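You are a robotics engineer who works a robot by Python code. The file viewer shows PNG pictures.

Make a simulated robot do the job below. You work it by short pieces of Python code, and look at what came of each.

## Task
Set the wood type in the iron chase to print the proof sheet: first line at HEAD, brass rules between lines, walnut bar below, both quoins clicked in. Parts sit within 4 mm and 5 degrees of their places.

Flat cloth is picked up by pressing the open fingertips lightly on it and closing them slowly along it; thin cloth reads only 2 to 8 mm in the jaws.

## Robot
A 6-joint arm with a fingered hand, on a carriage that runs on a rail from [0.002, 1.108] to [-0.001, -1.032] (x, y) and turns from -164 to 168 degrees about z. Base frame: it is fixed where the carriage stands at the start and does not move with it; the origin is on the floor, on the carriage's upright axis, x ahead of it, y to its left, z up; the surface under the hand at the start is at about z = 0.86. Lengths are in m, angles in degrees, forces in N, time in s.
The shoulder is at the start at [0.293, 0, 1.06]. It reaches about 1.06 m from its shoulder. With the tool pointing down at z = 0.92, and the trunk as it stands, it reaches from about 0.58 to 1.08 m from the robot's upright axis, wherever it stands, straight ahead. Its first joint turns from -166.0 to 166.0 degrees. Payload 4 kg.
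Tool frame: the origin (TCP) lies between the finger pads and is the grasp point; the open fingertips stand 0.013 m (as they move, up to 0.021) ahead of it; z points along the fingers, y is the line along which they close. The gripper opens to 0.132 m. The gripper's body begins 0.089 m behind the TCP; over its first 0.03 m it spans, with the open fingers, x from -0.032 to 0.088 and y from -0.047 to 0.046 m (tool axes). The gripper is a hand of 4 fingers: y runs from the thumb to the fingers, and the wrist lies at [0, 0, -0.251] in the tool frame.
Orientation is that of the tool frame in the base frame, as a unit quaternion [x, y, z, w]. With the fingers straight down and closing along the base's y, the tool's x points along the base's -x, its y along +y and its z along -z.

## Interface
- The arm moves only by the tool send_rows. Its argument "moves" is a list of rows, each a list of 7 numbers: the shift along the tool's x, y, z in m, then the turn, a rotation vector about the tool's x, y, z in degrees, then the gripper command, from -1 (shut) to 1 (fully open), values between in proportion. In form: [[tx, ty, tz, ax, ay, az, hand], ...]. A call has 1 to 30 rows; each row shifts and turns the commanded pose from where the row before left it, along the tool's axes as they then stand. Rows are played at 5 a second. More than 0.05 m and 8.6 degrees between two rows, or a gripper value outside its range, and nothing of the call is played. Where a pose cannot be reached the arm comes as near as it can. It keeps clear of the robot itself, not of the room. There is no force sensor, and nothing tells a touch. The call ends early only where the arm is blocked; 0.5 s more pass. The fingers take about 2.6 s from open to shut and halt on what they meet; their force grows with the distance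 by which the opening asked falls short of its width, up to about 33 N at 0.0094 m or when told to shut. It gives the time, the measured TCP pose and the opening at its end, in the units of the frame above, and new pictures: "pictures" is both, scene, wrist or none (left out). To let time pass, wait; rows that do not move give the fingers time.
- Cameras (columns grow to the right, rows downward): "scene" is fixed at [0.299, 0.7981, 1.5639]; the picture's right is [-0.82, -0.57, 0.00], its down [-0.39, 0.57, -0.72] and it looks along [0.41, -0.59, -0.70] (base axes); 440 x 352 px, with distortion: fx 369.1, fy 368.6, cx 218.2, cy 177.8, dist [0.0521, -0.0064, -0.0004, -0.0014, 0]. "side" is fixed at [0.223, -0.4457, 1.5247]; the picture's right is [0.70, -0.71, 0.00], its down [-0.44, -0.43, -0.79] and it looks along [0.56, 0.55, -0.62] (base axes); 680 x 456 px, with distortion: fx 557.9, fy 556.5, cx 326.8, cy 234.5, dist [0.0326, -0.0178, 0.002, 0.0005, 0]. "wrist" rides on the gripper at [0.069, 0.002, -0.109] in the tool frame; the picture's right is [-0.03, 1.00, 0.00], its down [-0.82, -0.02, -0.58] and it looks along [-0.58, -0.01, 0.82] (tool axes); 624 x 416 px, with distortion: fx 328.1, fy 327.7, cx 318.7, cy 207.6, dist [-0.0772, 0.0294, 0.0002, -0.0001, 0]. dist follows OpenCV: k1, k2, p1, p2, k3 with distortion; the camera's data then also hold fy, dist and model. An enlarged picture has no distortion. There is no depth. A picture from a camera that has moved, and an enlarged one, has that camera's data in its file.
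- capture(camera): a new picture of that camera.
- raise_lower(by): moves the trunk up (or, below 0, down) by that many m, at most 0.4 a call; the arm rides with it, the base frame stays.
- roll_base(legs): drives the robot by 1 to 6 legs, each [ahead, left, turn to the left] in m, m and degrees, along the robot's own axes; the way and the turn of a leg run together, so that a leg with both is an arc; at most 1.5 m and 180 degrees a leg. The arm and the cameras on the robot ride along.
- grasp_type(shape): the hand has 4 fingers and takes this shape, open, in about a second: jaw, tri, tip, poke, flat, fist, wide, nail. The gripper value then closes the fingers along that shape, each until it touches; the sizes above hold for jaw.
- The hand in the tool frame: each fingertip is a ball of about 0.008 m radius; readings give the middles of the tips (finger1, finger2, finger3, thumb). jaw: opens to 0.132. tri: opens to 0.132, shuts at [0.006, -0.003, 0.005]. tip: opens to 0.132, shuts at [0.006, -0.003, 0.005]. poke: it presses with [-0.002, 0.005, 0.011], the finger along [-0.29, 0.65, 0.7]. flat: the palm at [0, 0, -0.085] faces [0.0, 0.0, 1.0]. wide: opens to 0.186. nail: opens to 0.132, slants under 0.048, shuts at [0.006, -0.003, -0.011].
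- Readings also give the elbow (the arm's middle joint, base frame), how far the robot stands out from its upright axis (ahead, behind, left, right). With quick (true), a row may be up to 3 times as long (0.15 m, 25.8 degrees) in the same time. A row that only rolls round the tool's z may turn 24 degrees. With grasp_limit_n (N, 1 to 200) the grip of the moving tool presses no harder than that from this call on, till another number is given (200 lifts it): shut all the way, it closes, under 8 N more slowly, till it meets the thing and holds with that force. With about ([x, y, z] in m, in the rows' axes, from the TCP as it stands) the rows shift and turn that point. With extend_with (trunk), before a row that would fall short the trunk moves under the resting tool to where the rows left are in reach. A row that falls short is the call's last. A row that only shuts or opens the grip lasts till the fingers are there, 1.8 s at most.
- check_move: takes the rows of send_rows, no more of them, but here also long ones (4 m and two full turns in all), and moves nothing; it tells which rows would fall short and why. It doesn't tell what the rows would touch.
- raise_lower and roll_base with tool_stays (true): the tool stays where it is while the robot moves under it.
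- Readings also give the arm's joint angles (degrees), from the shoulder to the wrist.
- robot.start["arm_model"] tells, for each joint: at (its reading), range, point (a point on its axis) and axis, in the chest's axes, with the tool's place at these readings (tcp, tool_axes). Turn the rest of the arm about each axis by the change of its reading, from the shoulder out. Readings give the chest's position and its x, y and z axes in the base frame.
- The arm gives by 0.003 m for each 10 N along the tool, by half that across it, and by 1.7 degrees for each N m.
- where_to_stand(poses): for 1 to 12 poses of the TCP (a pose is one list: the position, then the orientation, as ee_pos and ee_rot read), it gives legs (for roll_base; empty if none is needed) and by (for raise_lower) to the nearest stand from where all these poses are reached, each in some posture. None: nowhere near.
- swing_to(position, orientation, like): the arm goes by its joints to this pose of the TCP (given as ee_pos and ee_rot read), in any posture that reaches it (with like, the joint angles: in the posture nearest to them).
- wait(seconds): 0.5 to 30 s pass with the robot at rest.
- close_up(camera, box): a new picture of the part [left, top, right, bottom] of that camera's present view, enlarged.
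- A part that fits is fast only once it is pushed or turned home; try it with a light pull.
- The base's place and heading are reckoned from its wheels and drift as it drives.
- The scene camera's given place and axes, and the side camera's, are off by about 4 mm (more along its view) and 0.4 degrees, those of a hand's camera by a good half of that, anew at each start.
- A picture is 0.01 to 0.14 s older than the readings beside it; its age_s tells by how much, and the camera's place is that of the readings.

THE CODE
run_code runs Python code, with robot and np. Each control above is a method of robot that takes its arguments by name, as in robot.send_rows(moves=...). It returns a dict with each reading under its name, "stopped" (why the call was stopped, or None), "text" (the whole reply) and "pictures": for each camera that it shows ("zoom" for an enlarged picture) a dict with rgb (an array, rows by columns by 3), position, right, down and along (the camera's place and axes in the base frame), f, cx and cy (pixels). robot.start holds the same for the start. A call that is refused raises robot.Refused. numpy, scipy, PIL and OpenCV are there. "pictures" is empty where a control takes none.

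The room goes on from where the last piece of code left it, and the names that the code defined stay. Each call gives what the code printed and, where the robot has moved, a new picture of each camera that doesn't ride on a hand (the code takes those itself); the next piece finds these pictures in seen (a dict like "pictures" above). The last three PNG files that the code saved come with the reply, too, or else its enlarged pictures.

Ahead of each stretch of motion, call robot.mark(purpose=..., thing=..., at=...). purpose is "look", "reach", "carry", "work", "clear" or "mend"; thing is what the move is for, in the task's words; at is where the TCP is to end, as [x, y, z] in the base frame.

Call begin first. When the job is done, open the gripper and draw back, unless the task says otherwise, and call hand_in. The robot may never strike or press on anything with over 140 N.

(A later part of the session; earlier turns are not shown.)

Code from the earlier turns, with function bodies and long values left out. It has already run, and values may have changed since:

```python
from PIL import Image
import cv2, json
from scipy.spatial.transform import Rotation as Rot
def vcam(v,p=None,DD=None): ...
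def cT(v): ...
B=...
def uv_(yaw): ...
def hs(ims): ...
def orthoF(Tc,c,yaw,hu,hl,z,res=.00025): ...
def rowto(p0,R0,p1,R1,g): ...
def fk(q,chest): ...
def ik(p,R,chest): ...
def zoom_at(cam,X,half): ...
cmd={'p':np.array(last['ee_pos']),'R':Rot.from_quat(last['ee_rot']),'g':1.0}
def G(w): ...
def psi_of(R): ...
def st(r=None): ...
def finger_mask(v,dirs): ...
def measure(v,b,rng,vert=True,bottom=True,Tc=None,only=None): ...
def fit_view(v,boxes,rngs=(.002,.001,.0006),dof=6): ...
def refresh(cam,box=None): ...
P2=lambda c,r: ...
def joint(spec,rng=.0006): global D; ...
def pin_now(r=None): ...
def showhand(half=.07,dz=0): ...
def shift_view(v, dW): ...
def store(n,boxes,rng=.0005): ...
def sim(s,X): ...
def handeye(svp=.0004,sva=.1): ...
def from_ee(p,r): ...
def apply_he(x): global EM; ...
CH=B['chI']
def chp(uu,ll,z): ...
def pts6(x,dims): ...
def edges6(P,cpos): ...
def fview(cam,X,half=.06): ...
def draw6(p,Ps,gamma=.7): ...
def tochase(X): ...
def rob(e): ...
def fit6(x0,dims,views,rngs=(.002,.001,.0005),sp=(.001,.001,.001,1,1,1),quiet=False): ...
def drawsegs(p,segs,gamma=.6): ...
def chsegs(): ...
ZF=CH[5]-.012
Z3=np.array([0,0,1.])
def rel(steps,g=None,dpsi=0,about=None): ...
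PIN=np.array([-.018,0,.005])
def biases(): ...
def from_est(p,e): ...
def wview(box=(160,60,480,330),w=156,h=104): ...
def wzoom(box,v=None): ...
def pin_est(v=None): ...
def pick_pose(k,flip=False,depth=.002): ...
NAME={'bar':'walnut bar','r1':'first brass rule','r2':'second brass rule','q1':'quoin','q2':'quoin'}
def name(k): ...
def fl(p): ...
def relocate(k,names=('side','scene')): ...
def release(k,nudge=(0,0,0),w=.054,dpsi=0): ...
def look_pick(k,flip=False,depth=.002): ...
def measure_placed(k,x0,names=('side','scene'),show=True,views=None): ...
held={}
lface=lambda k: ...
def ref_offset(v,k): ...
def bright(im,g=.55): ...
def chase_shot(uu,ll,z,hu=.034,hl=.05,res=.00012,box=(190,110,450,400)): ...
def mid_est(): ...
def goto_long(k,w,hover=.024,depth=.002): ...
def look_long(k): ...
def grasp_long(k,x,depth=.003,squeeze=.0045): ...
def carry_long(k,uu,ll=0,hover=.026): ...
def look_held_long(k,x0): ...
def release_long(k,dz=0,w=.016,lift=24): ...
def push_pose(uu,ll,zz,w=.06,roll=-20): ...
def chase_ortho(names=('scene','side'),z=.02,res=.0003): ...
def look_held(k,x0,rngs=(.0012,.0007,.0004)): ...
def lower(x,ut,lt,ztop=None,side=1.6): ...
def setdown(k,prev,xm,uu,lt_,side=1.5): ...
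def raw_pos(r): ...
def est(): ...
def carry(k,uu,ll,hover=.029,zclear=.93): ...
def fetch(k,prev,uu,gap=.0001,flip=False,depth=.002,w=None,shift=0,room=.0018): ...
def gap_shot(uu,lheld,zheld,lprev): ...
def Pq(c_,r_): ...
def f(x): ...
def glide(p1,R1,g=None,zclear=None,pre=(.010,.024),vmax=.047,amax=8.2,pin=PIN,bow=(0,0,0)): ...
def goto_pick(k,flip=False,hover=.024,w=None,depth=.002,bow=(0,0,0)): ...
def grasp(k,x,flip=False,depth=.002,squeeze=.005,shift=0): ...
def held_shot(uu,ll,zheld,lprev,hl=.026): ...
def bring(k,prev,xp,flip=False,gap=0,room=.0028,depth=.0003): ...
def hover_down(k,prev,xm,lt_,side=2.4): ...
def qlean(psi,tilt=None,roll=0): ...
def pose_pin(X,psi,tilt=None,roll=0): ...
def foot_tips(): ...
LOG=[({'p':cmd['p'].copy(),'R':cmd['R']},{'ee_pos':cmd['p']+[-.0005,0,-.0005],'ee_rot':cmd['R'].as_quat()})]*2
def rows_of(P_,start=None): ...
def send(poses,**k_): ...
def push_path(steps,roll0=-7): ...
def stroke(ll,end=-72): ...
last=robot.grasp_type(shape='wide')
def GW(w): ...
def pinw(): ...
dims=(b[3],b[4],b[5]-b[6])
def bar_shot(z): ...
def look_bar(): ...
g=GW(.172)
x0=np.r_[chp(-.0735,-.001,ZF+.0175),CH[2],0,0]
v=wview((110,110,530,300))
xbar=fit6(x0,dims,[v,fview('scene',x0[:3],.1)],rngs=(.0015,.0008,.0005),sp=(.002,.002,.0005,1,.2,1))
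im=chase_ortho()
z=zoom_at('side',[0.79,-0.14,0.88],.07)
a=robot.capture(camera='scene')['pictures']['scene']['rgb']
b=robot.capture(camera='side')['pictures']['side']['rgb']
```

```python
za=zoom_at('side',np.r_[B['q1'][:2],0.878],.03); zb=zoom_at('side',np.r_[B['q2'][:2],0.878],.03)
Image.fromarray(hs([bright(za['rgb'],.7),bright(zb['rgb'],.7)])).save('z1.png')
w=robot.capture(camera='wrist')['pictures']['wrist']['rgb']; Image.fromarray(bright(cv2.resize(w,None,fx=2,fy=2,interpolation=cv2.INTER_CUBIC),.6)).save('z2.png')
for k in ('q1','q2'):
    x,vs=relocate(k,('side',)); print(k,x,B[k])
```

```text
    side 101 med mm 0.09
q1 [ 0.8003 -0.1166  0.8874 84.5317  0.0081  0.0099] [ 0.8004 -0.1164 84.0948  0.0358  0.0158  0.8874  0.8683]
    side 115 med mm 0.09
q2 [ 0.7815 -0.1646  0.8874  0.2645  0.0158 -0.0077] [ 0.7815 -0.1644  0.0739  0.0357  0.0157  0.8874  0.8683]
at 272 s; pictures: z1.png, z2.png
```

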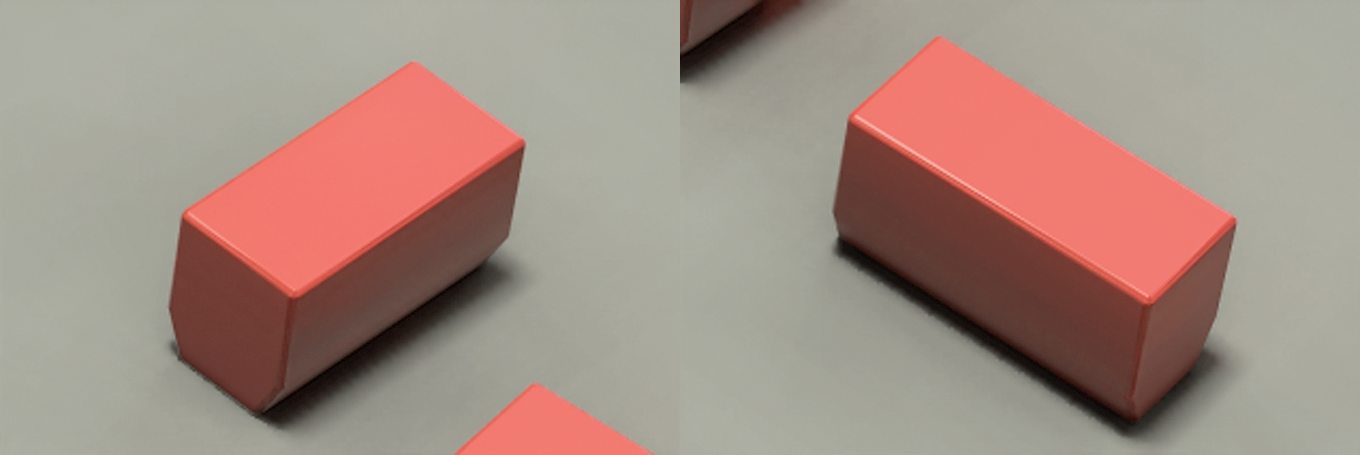

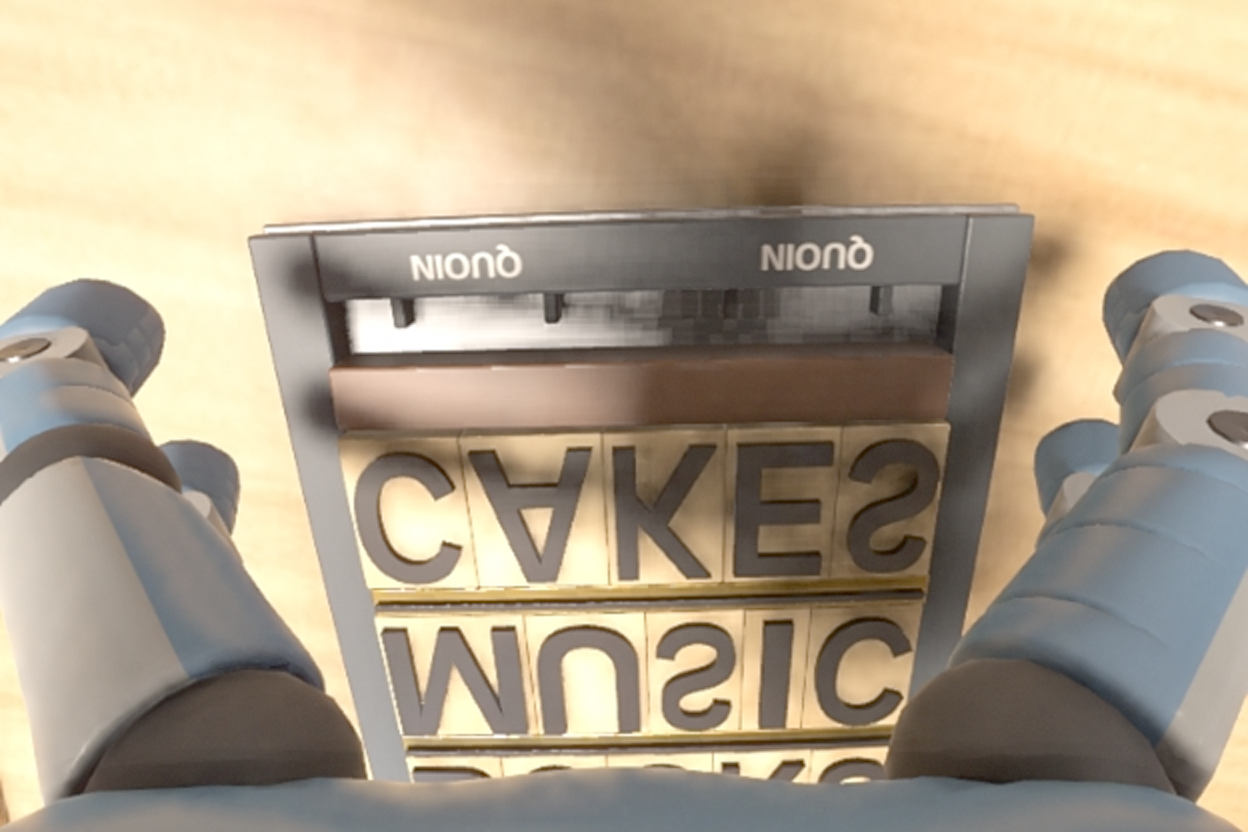

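```python
v=wview((130,90,520,230),w=130,h=87)
def ortho_grid(Tc,uc,lc,hu,hl,z,res=.00015,g=.55,ticks=True):
    im=bright(orthoF(Tc,chp(uc*1e-3,lc*1e-3,0),CH[2],hu*1e-3,hl*1e-3,ZF+z*1e-3,res),g).copy()
    if ticks:
        for l in range(int(np.ceil((lc-hl)/5)*5),int(lc+hl),5):
            c=int(round((lc+hl-l)*1e-3/res)); cv2.line(im,(c,0),(c,10 if l%10 else 16),(0,255,0),1)
            if l%10==0: cv2.putText(im,str(l),(c-10,30),0,.4,(0,255,0),1)
        for u in range(int(np.ceil((uc-hu)/5)*5),int(uc+hu),5):
            r=int(round((uc+hu-u)*1e-3/res)); cv2.line(im,(0,r),(12,r),(0,255,0),1); cv2.putText(im,str(u),(14,r+4),0,.4,(0,255,0),1)
    return im
a=ortho_grid(cT(v),-92,0,22,100,8.5); b=ortho_grid(cT(v),-92,0,22,100,12); c=ortho_grid(cT(v),-92,0,22,100,17.5)
Image.fromarray(np.vstack([a,b,c])).save('z1.png')
chest=np.array(last['chest position'])
for X,psi in [(np.r_[B['q1'][:2],.886],-5.7),(np.r_[B['q2'][:2],.886],90.2),(chp(-.093,.0445,ZF+.022),101.3),(chp(-.093,-.0445,ZF+.022),101.3)]:
    p,R=pose_pin(X,psi); print(np.round(p,3),np.round(ik(p,R,chest)[0],1))
```

```text
[ 0.802 -0.1    0.895] [ 19.1  18.5  -0.  106.3  16.9  59.8 -22.5]
[ 0.765 -0.164  0.895] [  17.8   22.4    0.   100.2   -4.8   71.7 -105.9]
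[0.573 0.465 0.897] [-56.4  26.8   0.   92.9  11.2  71.3 -49.5]
[0.59  0.377 0.897] [-49.4  19.7  -0.  104.3   9.9  68.2 -56.6]
at 272 s; pictures: z1.png
```

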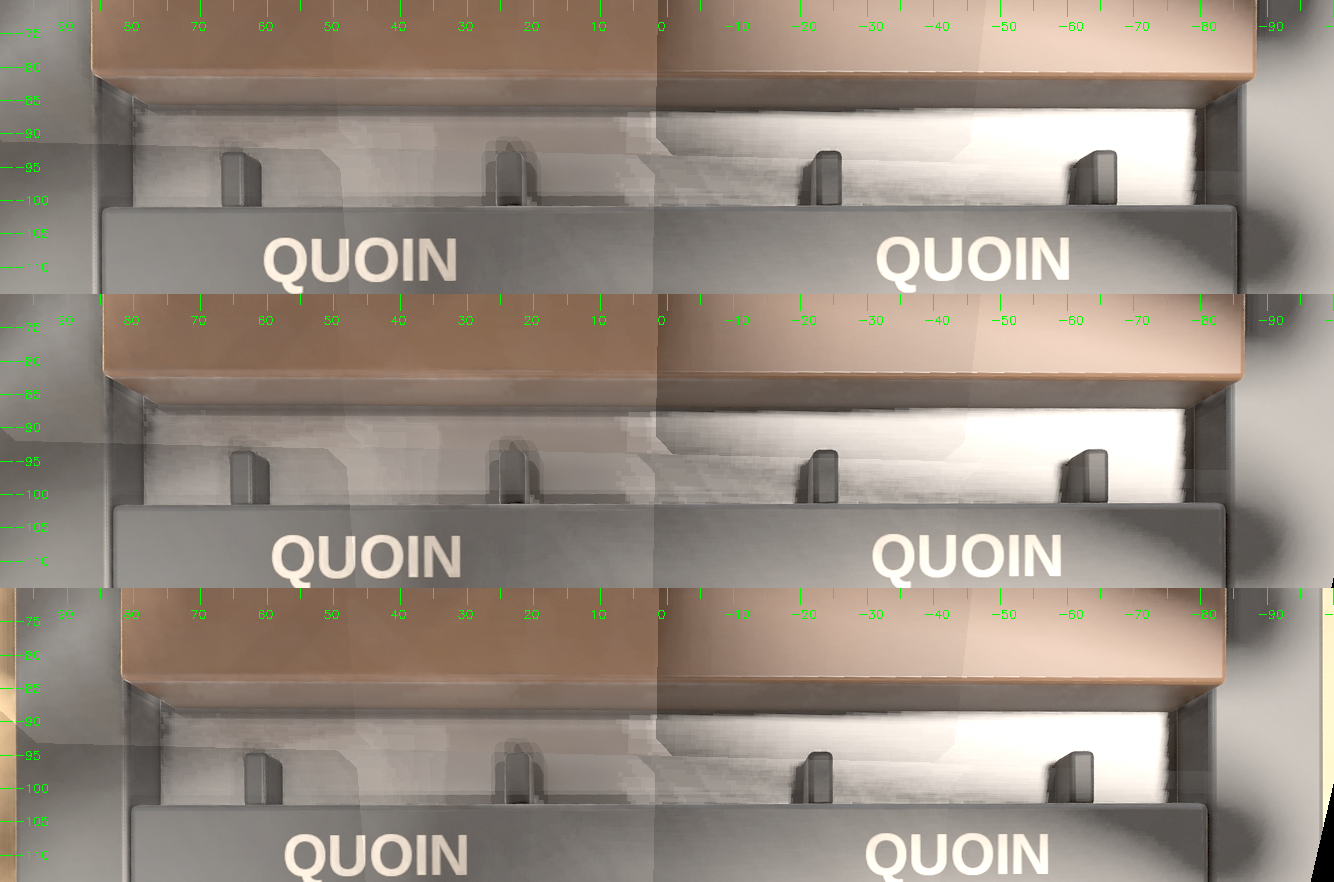

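```python
G0=G; G=GW
NAME['q1']='quoin'; NAME['q2']='quoin'
B['q1'][:3]=[0.80035,-0.1165,84.4]; B['q2'][:3]=[0.7815,-0.1645,0.2]
def qpick_pose(k,psi,depth=.0015,shift=.0008):
    b=B[k]; return np.r_[b[:2],b[5]-depth]+np.r_[uv_(psi+90),0]*shift
psi1=B['q1'][2]-90
X=qpick_pose('q1',psi1); bp,br=biases()
p,R=pose_pin(X+[0,0,.026]-bp,psi1); R=Rot.from_rotvec(-br)*R
P_=glide(p,R,g=GW(.048),zclear=.932,pre=())
print(len(P_),robot.check_move(moves=rows_of(P_))['text'][:300])
robot.mark(purpose='reach',thing='quoin',at=fl(p-[0,0,.026]))
send(P_); st()
xp=look_pick('q1'); print(xp)
z=zoom_at('side',X+[0,0,.01],.06); Image.fromarray(bright(z['rgb'],.8)).save('z2.png')
```

```text
15 every row is in reach
fingertips at the last pose, as now bent (base frame): [[0.897, -0.093, 0.934], [0.893, -0.128, 0.923], [0.706, -0.109, 0.924], [0.709, -0.075, 0.934]]
t 275.1 pos [ 0.8029 -0.0999  0.9221] err mm [ 2.19 -0.04  2.08] psi -5.76 rot err [-0.16  0.12  0.09] w 0.0481
   tips [[0.0183, 0.0319, 0.0047], [-0.0183, 0.0318, 0.0049], [-0.0183, -0.0316, 0.0047], [0.0176, -0.0316, 0.005]] chest [0.3189, -0.0003, 0.9307]
    wrist 93 med mm 0.05
seen minus model mm [ 0.59 -0.64  0.44] yaw 0.07
[ 0.8009 -0.1171  0.8879 84.4726  0.0203  0.2521]
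at 275 s; pictures: scene, side, z1.png, z2.png
```

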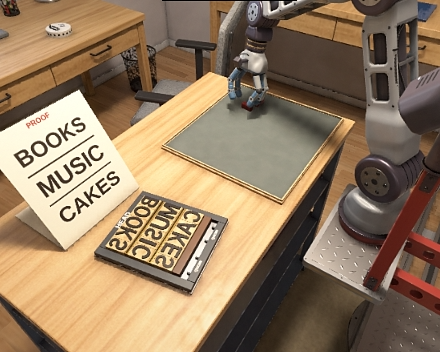

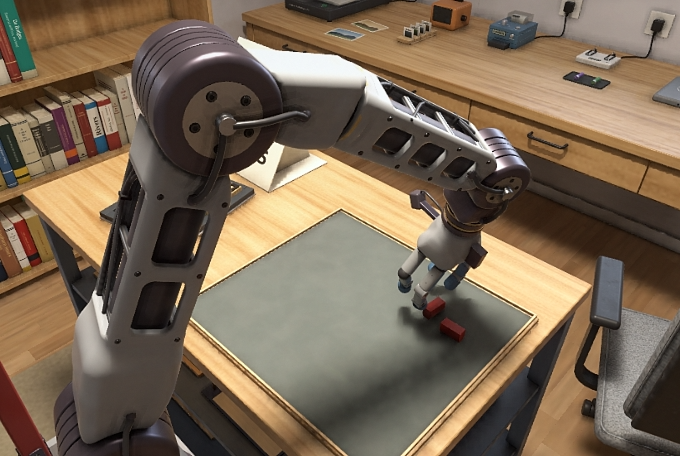

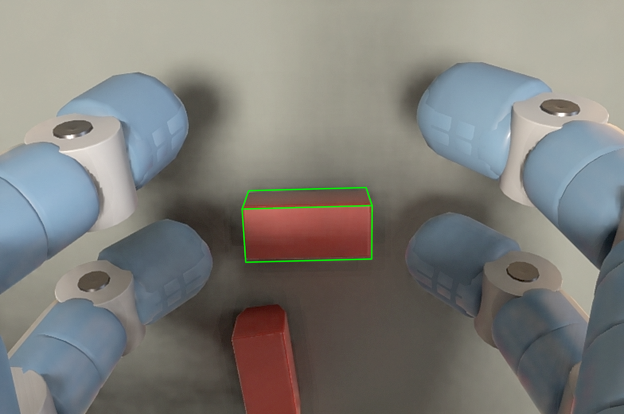

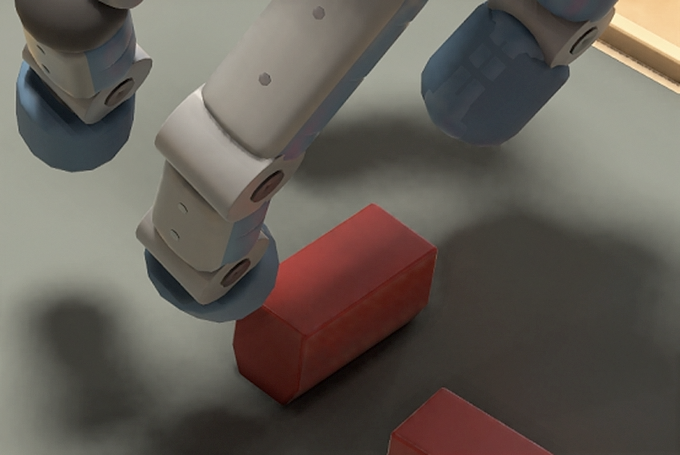

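```python
def qgrasp(k,x,psi,depth=.0018,shift=.0006,squeeze=.005):
    b=B[k]; X=x[:3]+np.r_[uv_(psi+90),0]*shift; X[2]=(x[2]+b[5])/2-depth
    d=X-pin_est(); dpsi=(psi-psi_of(Rot.from_quat(est()['ee_rot']))+180)%360-180
    a=cmd['p']+cmd['R'].apply(PIN); R=Rot.from_euler('z',dpsi,degrees=True)*cmd['R']; p=a+d-R.apply(PIN); g=cmd['g']; gc=GW(b[3]-squeeze)
    robot.mark(purpose='reach',thing='quoin',at=fl(p))
    send([(p-d*Z3*.55,R,g),(p-d*Z3*.2,R,g),(p,R,g)])
    e=X-pin_est(); print('move mm',np.round(d*1e3,2),'left over',np.round(e*1e3,2),'dpsi',round(dpsi,2))
    if abs(e[2])>.0008: p=p+Z3*e[2]*.8
    send([(p,R,gc),(p,R,gc)]); st()
    t=np.array(last['fingertips']); gap=t[1,1]-t[2,1]-.016; print('pair gap mm',round(gap*1e3,1))
    Re=Rot.from_quat(est()['ee_rot'])
    held.update(k=k,flip=False,off=Re.inv().apply(np.r_[x[:2],(x[2]+b[5])/2]-pin_est()))
    return gap
qgrasp('q1',xp,xp[3]-90); print(held)
k='q1'; b=B[k]; dims=(b[3],b[4],b[5]-b[6])
v=wview((190,130,450,310)); xh=fit6(xp,dims,[v],rngs=(.0015,.0008,.0004),sp=(.002,.002,.0007,2,1,1)); print(xh, 'pin',pin_est())
Image.fromarray(hs([draw6(wzoom((200,140,440,300)),[pts6(xh,dims)]),bright(zoom_at('side',xp[:3],.045)['rgb'],.7)])).save('z1.png')
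Image.fromarray(chase_ortho(('scene',),z=.0175,res=.00025)).save('z2.png')
```

```text
move mm [  0.23  -0.87 -26.25] left over [0.82 0.06 0.12] dpsi 0.14
t 277.6 pos [ 0.801  -0.1004  0.8957] err mm [0.09 0.32 1.93] psi -5.69 rot err [-0.27  0.03  0.12] w 0.0298
   tips [[0.0185, 0.0232, 0.0054], [-0.0176, 0.0248, 0.0062], [-0.0177, -0.0255, 0.006], [0.018, -0.0228, 0.006]] chest [0.319, -0.0004, 0.9307]
pair gap mm 34.3
{'k': 'q1', 'flip': False, 'off': array([ 0.0002,  0.0008, -0.0019]), 'dyaw': np.float64(-0.08916677623201252)}
    wrist 52 med mm 0.05
[ 0.8003 -0.1173  0.8881 84.232   0.3974  3.1755] pin [ 0.8002 -0.1168  0.8857]
at 278 s; pictures: scene, side, z1.png, z2.png
```

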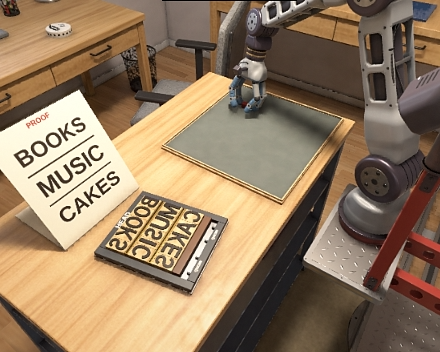

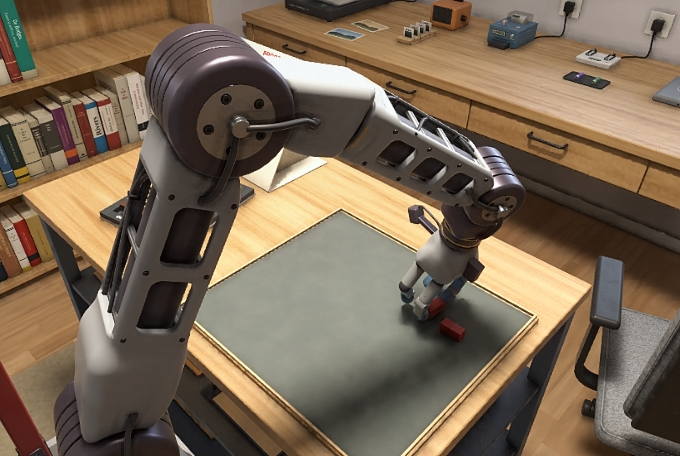

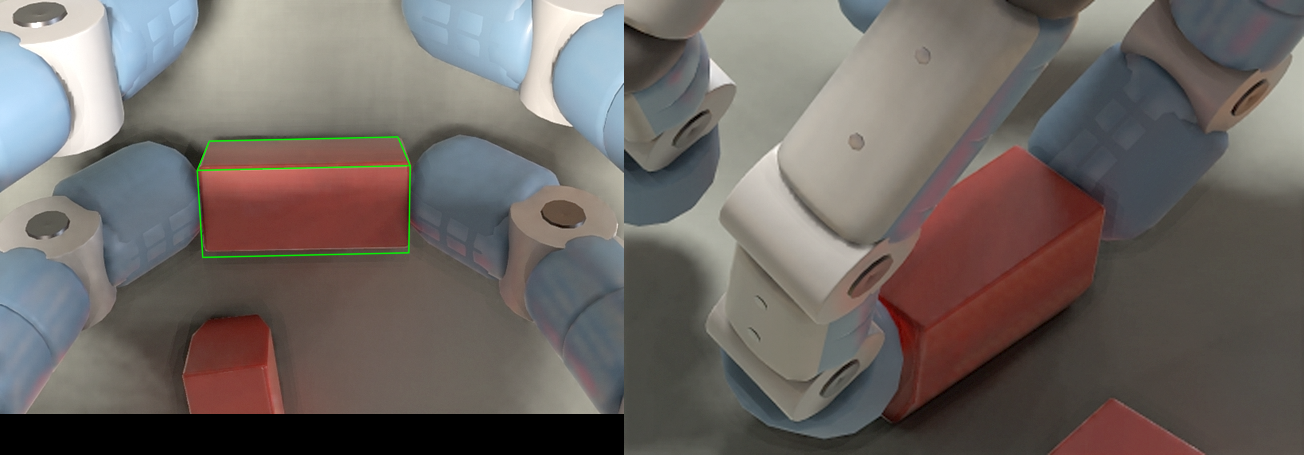

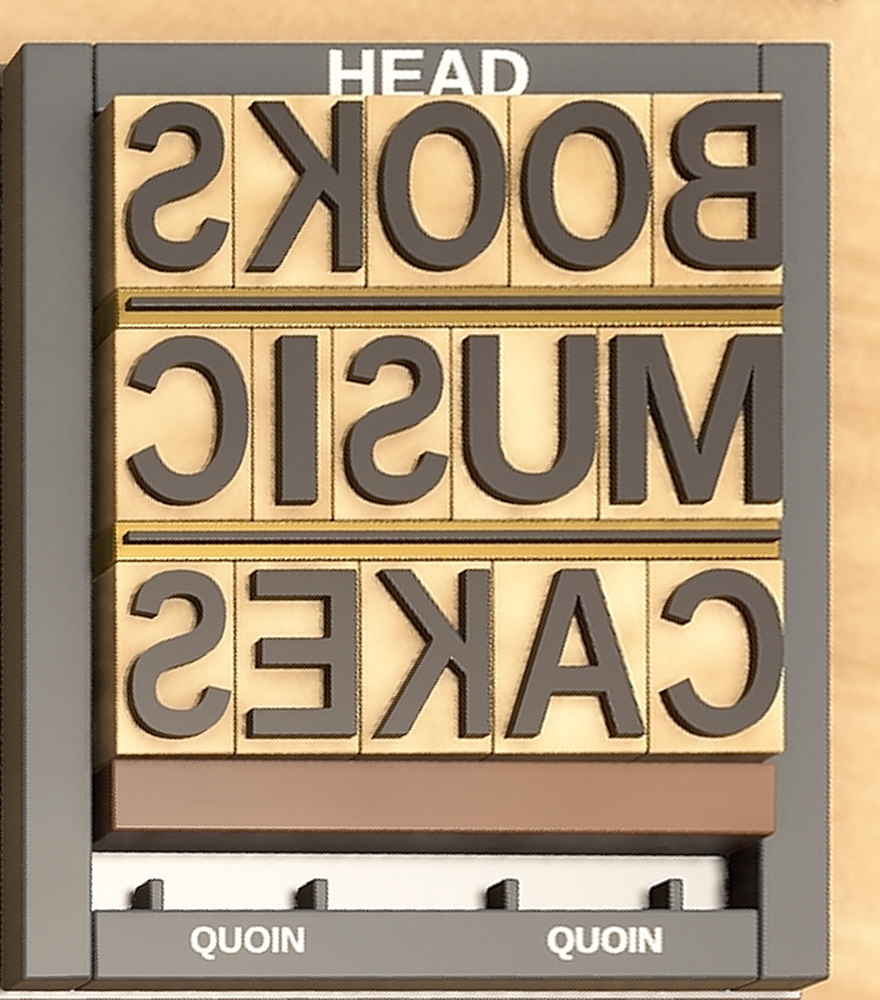

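```python
QD=(0.0357,0.0157,0.0145)
xh=fit6(xp,QD,[v],rngs=(.0015,.0008,.0004),sp=(.002,.002,.0007,2,1,1)); print(xh)
Re=Rot.from_quat(est()['ee_rot']); held['off']=Re.inv().apply(xh[:3]-pin_est()); print(held['off'])
def qcarry(uu,ll,top=.042,zclear=.935,bow=(0,0,0)):
    bp,br=biases(); R=qlean(CH[2]+90)
    T=chp(uu,ll,ZF+top); p=T-R.apply(held['off']+PIN)-bp; R=Rot.from_rotvec(-br)*R
    P_=glide(p,R,zclear=zclear,bow=bow)
    t=robot.check_move(moves=rows_of(P_))['text']; print(len(P_),t[:60]); assert t.startswith('every row is in reach')
    robot.mark(purpose='carry',thing='quoin',at=fl(p-[0,0,top-.024]))
    send(P_); st()
qcarry(-.0925,.0447)
def qlook(lc,show=True):
    x0=np.r_[pin_est()+Rot.from_quat(est()['ee_rot']).apply(held['off']),CH[2],0,0]
    v=wview((190,110,450,320),w=130,h=87)
    xw=fit6(x0,QD,[v],rngs=(.0012,.0007,.0004),sp=(.002,.002,.0004,1.5,1,1))
    print('wrist',np.round(tochase(xw)*1e3,2),np.round(xw[3:]-[CH[2],0,0],2),'expected',np.round(tochase(x0)*1e3,2),'pin',np.round(tochase(pin_est())*1e3,2))
    vs=[fview('scene',x0[:3],.05)]
    xf=fit6(xw,QD,vs,rngs=(.0012,.0006),sp=(.001,.001,.0005,.5,.5,.5)); print('scene',np.round(tochase(xf)*1e3,2),np.round(xf[3:]-[CH[2],0,0],2))
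    Image.fromarray(hs([draw6(wzoom((200,130,440,310)),[pts6(xw,QD)],.55),draw6(cT(vs[0])[0],[pts6(xf,QD)])])).save('z1.png')
    Image.fromarray(np.vstack([ortho_grid(cT(v),-95,lc,20,45,z,res=.0001,g=.45) for z in (8.5,17.5)])).save('z2.png')
    return xw,xf,v
xw,xf,v=qlook(44.7)
```

```text
wrist 66 med mm 0.06
[ 0.8004 -0.1175  0.8866 84.2139 -0.0731 -1.2766]
[-0.0004  0.0003 -0.001 ]
17 every row is in reach
fingertips at the last pose, as now be
t 281.5 pos [0.5729 0.4646 0.9152] err mm [1.48 0.53 1.1 ] psi 101.23 rot err [-0.09  0.02  0.04] w 0.0299
   tips [[0.0185, 0.0232, 0.0054], [-0.018, 0.0239, 0.0062], [-0.018, -0.0245, 0.0058], [0.018, -0.0228, 0.006]] chest [0.3191, -0.0004, 0.9306]
    wrist 63 med mm 0.04
wrist [-92.67  44.94  41.86] [ 0.24 -0.17 -0.46] expected [-92.56  44.8   41.46] pin [-93.2   44.48  40.58]
    scene 11 med mm 0.06
scene [-92.56  44.95  41.87] [ 0.28 -0.18 -0.59]
at 282 s; pictures: scene, side, z1.png, z2.png
```

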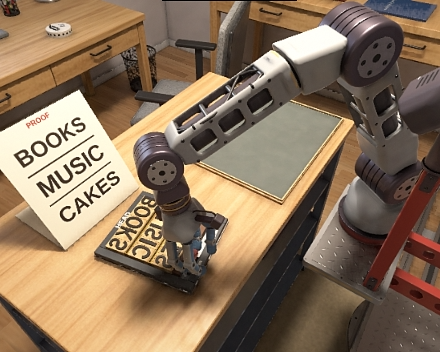

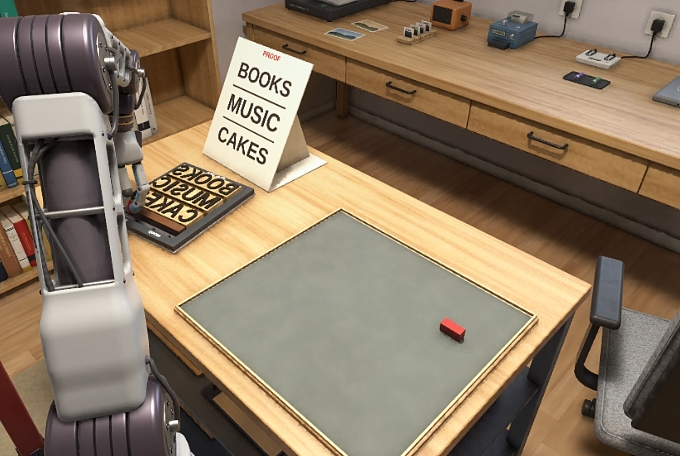

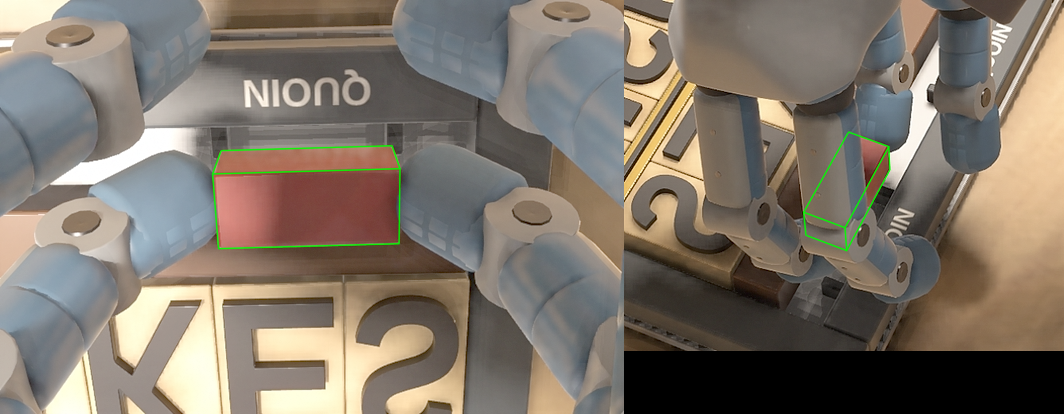

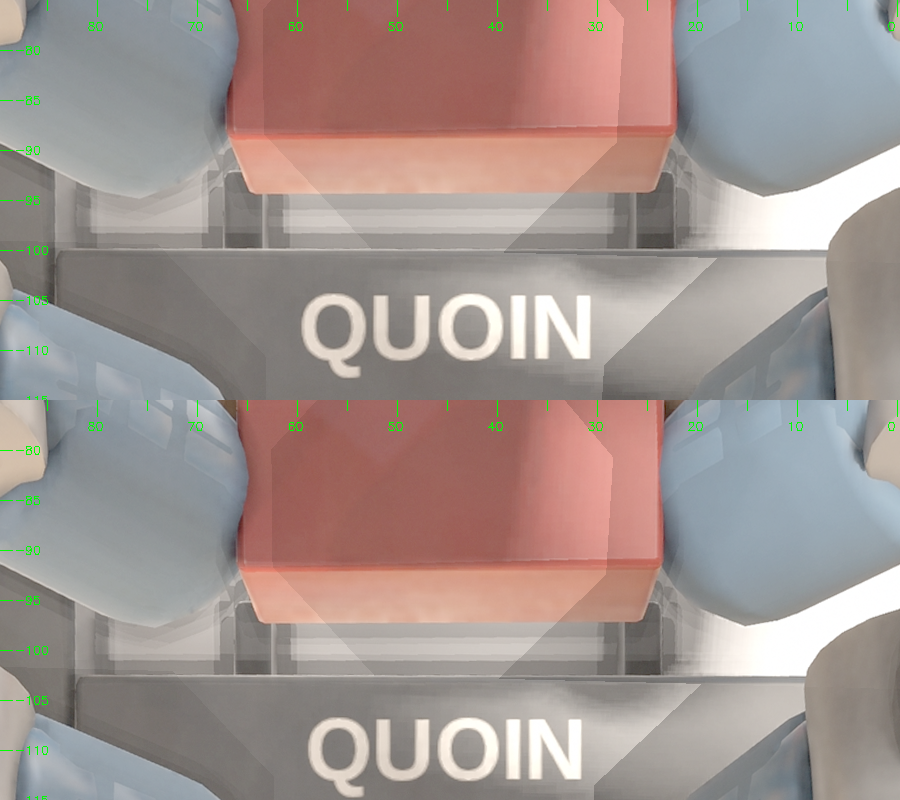

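```python
robot.mark(purpose='carry',thing='quoin',at=fl(cmd['p']+[0,0,-.018]))
send(rel([(.4,-.25,-7),(.4,-.25,-11.5)],dpsi=-.15)); st()
xw,xf,v=qlook(44.7)
```

```text
t 282.5 pos [0.5739 0.4634 0.9037] err mm [ 2.05 -0.55  1.1 ] psi 101.36 rot err [ 0.1 -0.2 -0.2] w 0.0297
   tips [[0.0185, 0.0232, 0.0054], [-0.018, 0.0239, 0.0062], [-0.018, -0.0245, 0.0058], [0.018, -0.0228, 0.006]] chest [0.319, -0.0004, 0.9307]
    wrist 64 med mm 0.03
wrist [-91.72  44.17  30.16] [ 0.28 -0.23 -0.22] expected [-91.76  44.25  30.  ] pin [-92.4   43.93  29.12]
    scene 9 med mm 0.06
scene [-91.28  44.24  30.19] [ 0.28 -0.22 -0.14]
at 283 s; pictures: scene, side, z1.png, z2.png
```

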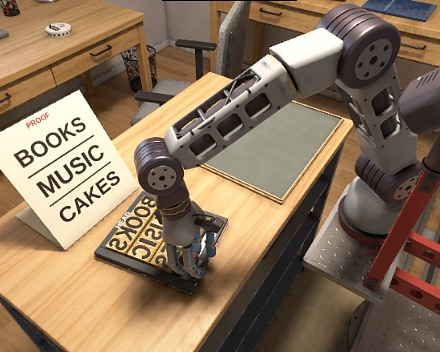

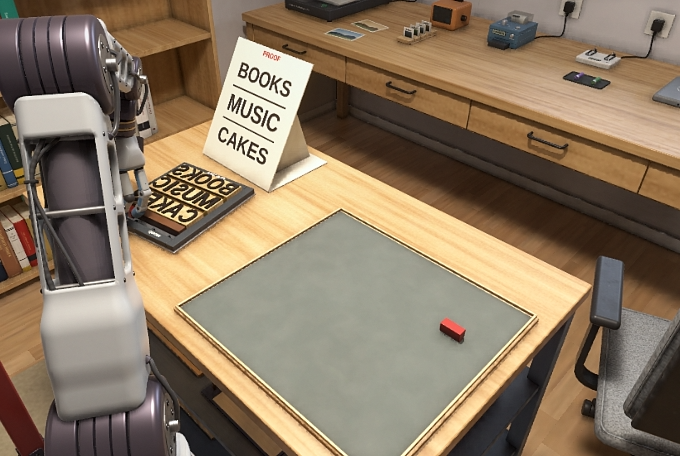

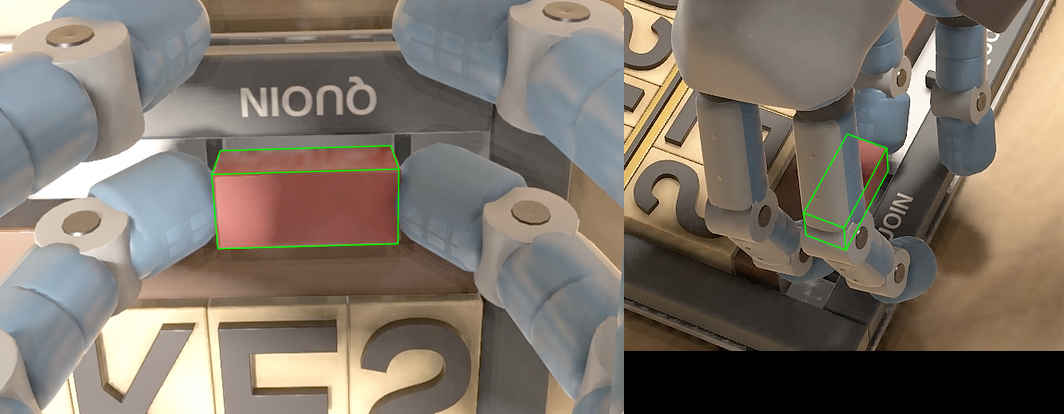

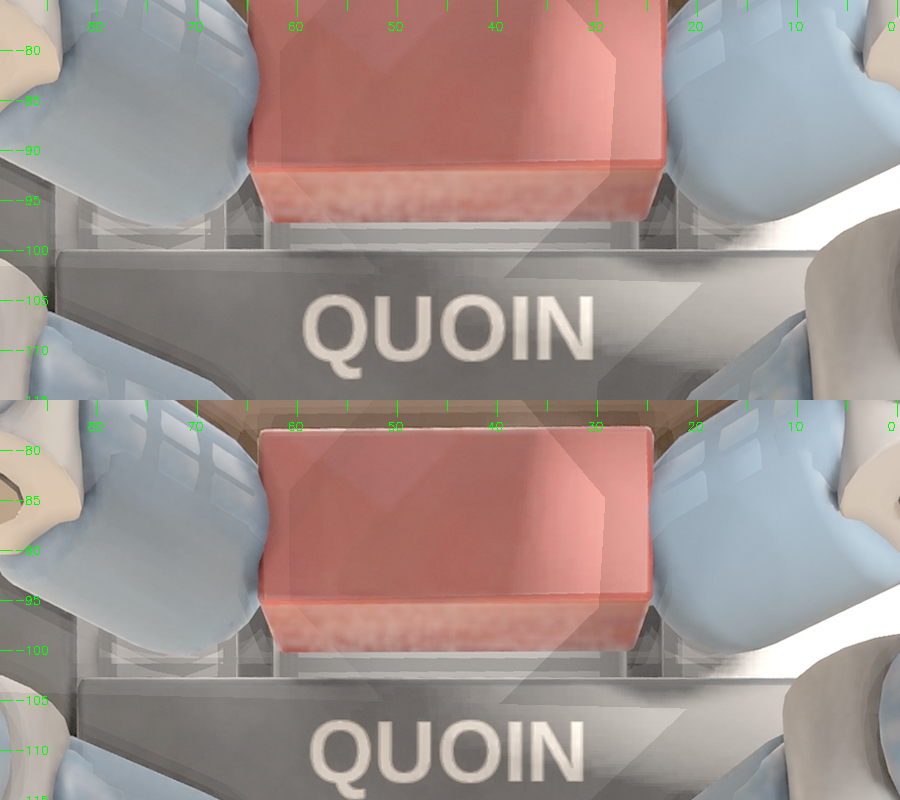

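```python
robot.mark(purpose='carry',thing='quoin',at=fl(cmd['p']+[0,0,-.0065]))
send(rel([(-.6,.3,-2.5),(-.6,.3,-6.5)])); st()
xw,xf,v=qlook(44.7)
```

```text
t 283.4 pos [0.5718 0.4649 0.8969] err mm [0.6  0.78 0.8 ] psi 101.36 rot err [ 0.1 -0.2 -0.2] w 0.0298
   tips [[0.0185, 0.0232, 0.0054], [-0.0181, 0.0241, 0.0059], [-0.018, -0.0245, 0.0058], [0.018, -0.0228, 0.006]] chest [0.319, -0.0004, 0.9307]
    wrist 64 med mm 0.02
wrist [-92.75  44.96  23.43] [ 0.04  0.1  -0.  ] expected [-92.98  45.15  23.29] pin [-93.62  44.83  22.41]
    scene 8 med mm 0.04
scene [-92.55  44.56  23.5 ] [0.03 0.08 0.03]
at 283 s; pictures: scene, side, z1.png, z2.png
```

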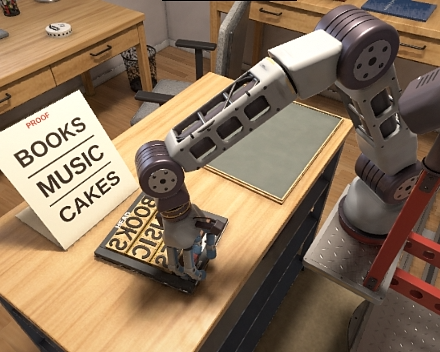

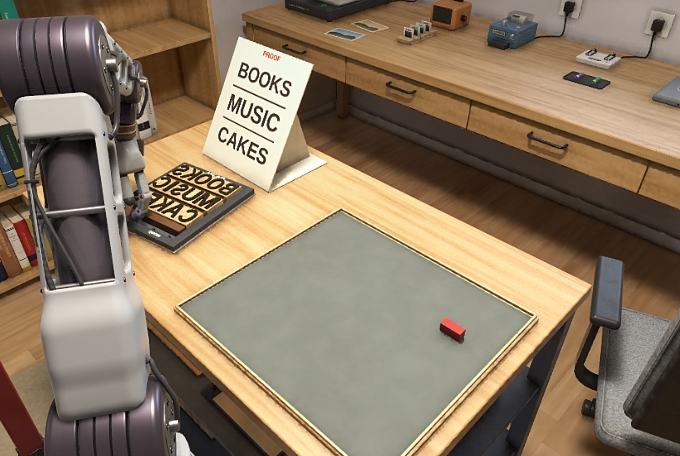

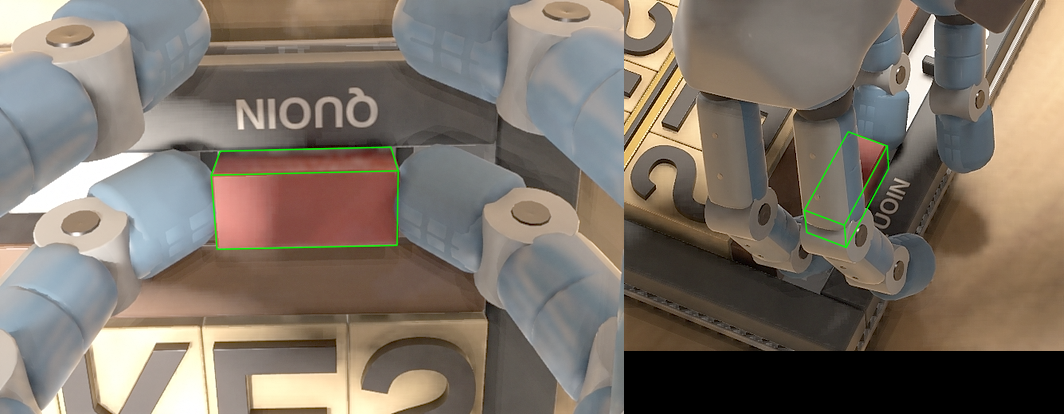

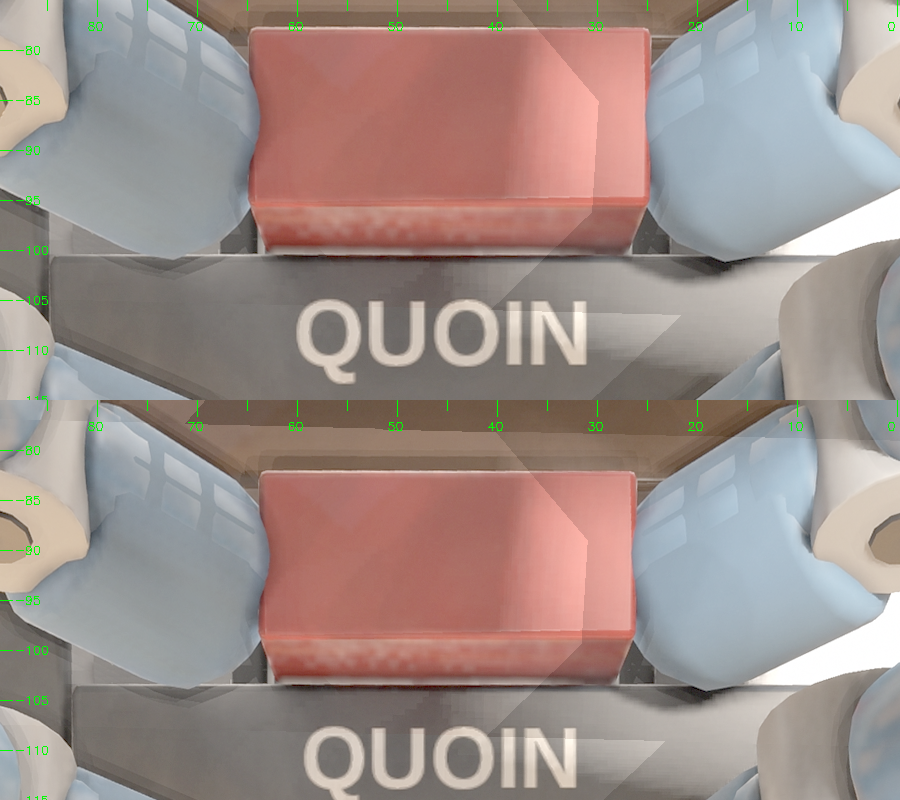

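```python
g=GW(.044)
robot.mark(purpose='reach',thing='quoin',at=fl(cmd['p']+[0,0,.015]))
send(rel([(0,0,0,g),(0,0,0,g),(0,0,8,g),(0,0,15,g)])); st()
def qseat(lc,z0=.021,cams_=('scene',),dims=QD):
    v=wview((190,110,450,320),w=130,h=87); vs=[fview(n,chp(-.0925,lc*1e-3,ZF+.02),.04) for n in cams_]
    best=None
    for zz in (z0-.002,z0,z0+.002):
        x0=np.r_[chp(-.0927,lc*1e-3,ZF+zz),CH[2],0,0]
        x=fit6(x0,dims,[v]+vs,rngs=(.0012,.0007,.0004),sp=(.002,.002,.003,1.5,1,1))
        print(np.round(tochase(x)*1e3,2),np.round(x[3:]-[CH[2],0,0],2))
        if zz==z0: xm=x
    print('pin',np.round(tochase(pin_est())*1e3,2))
    Image.fromarray(hs([draw6(wzoom((200,130,440,310)),[pts6(xm,dims)],.55)]+[draw6(cT(q)[0],[pts6(xm,dims)]) for q in vs])).save('z1.png')
    Image.fromarray(np.vstack([ortho_grid(cT(v),-92,lc,20,45,z,res=.0001,g=.6) for z in (12,19.3)])).save('z2.png')
    return xm,v
xs,v=qseat(44.7)
```

```text
t 284.9 pos [0.5721 0.4642 0.9117] err mm [0.9  0.08 0.6 ] psi 101.23 rot err [-0.02 -0.32 -0.1 ] w 0.0434
   tips [[0.0177, 0.0296, 0.0048], [-0.0181, 0.0289, 0.0044], [-0.0182, -0.0294, 0.0055], [0.0179, -0.0301, 0.0053]] chest [0.319, -0.0004, 0.9307]
    wrist 93 med mm 0.13    scene 17 med mm 0.34
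[-92.54  44.82  20.65] [ 1.46 -0.16 -0.87]
    wrist 93 med mm 0.1    scene 15 med mm 0.39
[-92.7   44.86  21.1 ] [ 1.44 -0.21 -1.01]
    wrist 92 med mm 0.09    scene 14 med mm 0.45
[-92.51  44.85  21.48] [-0.05  0.22 -0.77]
pin [-93.49  44.42  37.82]
at 285 s; pictures: scene, side, z1.png, z2.png
```

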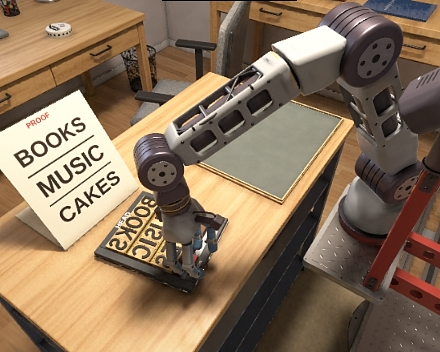

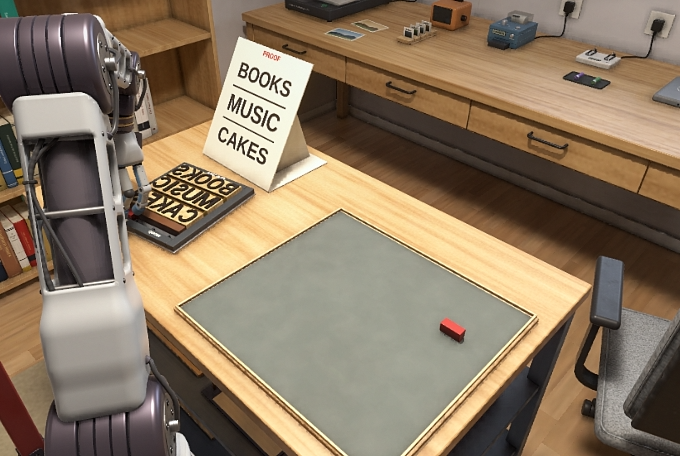

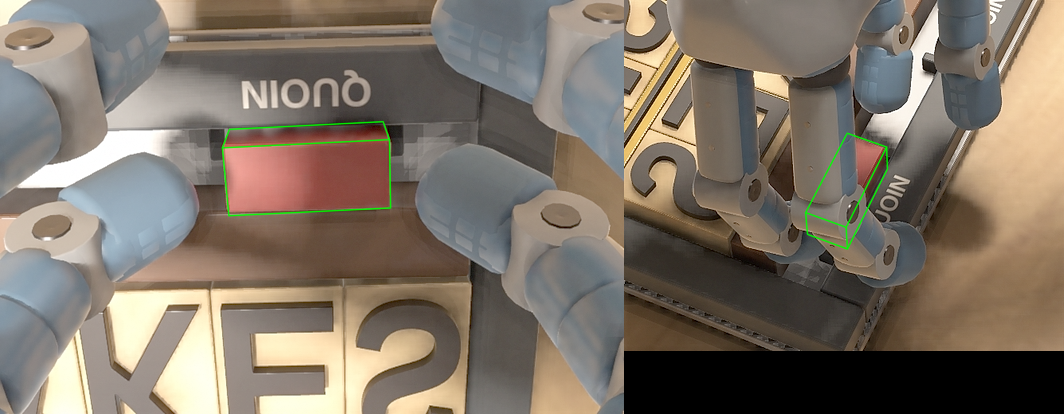

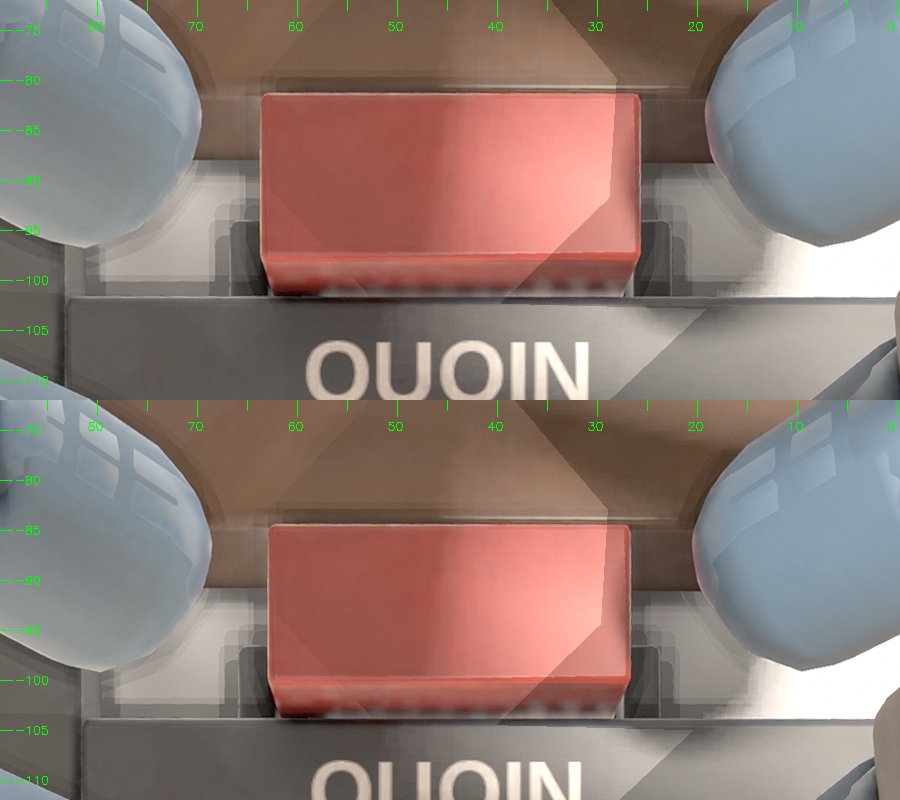

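```python
def qshots(lc):
    return {n:zoom_at(n,chp(-.0925,lc*1e-3,ZF+.015),.03) for n in ('scene','side')}
pre1=qshots(44.7); vpre1=v
def qdraw(sh,lc,zs=(.0193,),uc=-.0927):
    return hs([cv2.resize(draw6(sh[n],[pts6(np.r_[chp(uc,lc*1e-3,ZF+z),CH[2],0,0],QD) for z in zs],.6),None,fx=s,fy=s,interpolation=cv2.INTER_CUBIC) for n,s in (('scene',1.6),('side',1.2))])
Image.fromarray(qdraw(pre1,44.7)).save('z1.png'); Image.fromarray(qdraw(pre1,44.7,())).save('z2.png')
```

```text
at 285 s; pictures: z1.png, z2.png
```

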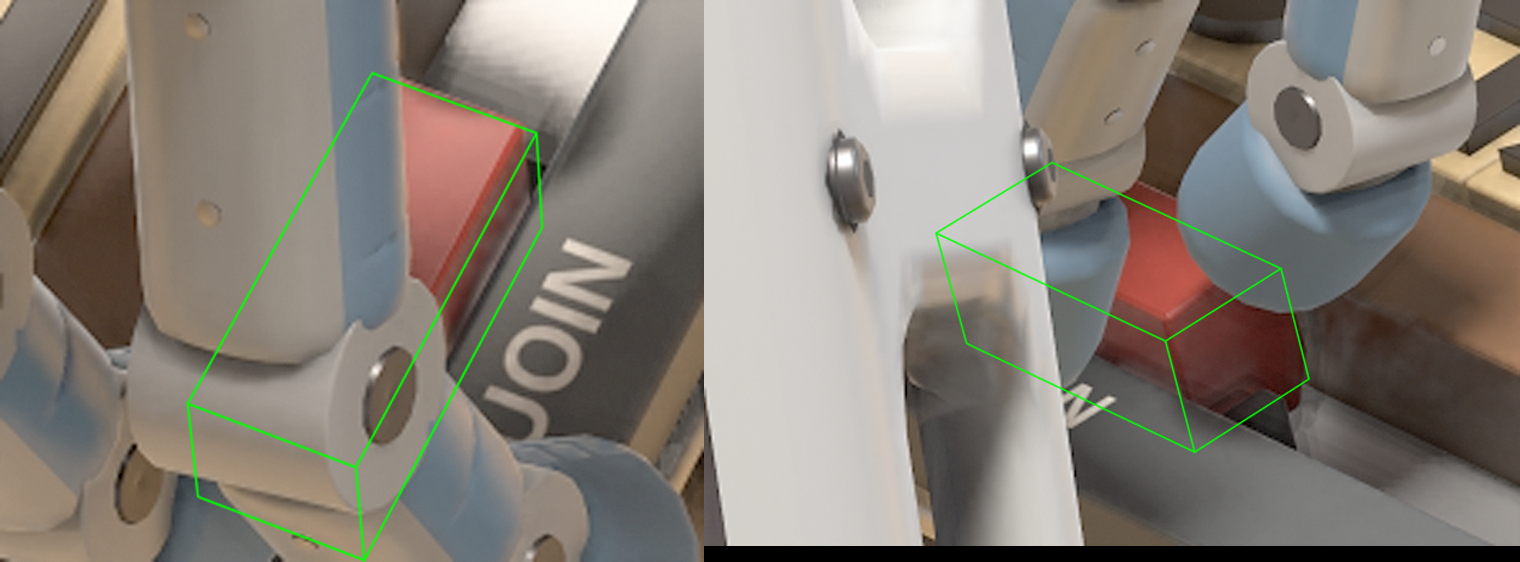

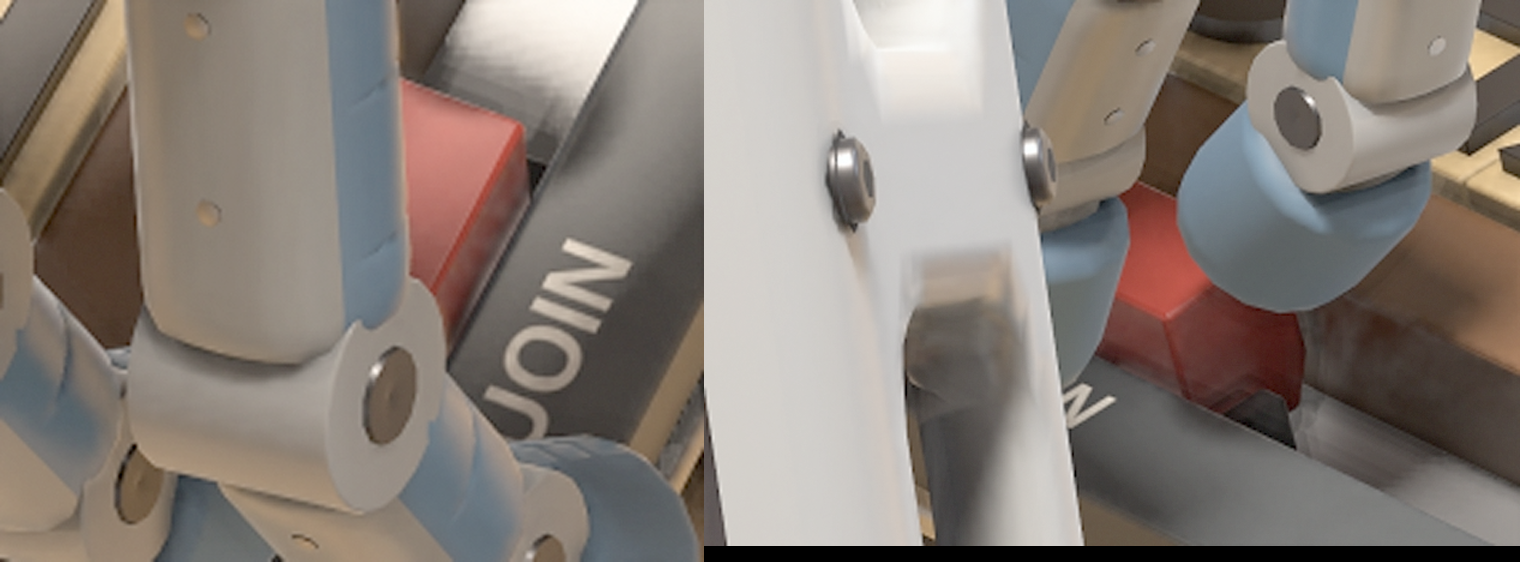

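```python
g=GW(.001)
robot.mark(purpose='work',thing='quoin',at=fl(cmd['p']+[0,0,-.0075]))
send(rel([(0,0,0,g),(.7,.2,-3.5,g),(.7,.2,-7,g),(.7,.2,-11,g),(.7,.2,-14.5,g)])); st()
print('pin',np.round(tochase(raw_pos(last)+Rot.from_quat(last['ee_rot']).apply(PIN))*1e3,2)); LOG.pop()
sh=qshots(44.7)
Image.fromarray(qdraw(sh,44.7)).save('z1.png'); Image.fromarray(bright(wzoom((200,130,440,310))['rgb'],.6)).save('z2.png')
```

```text
t 287.6 pos [0.5724 0.464  0.9038] err mm [ 0.55 -0.46  7.2 ] psi 101.22 rot err [-0.1  -0.67 -0.11] w 0.0
   tips [[0.0184, 0.0058, 0.0054], [-0.0182, 0.0038, 0.0025], [-0.018, -0.0055, 0.0031], [0.0178, -0.0025, 0.004]] chest [0.3186, -0.0007, 0.9309]
pin [-92.92  44.26  29.48]
at 288 s; pictures: scene, side, z1.png, z2.png
```

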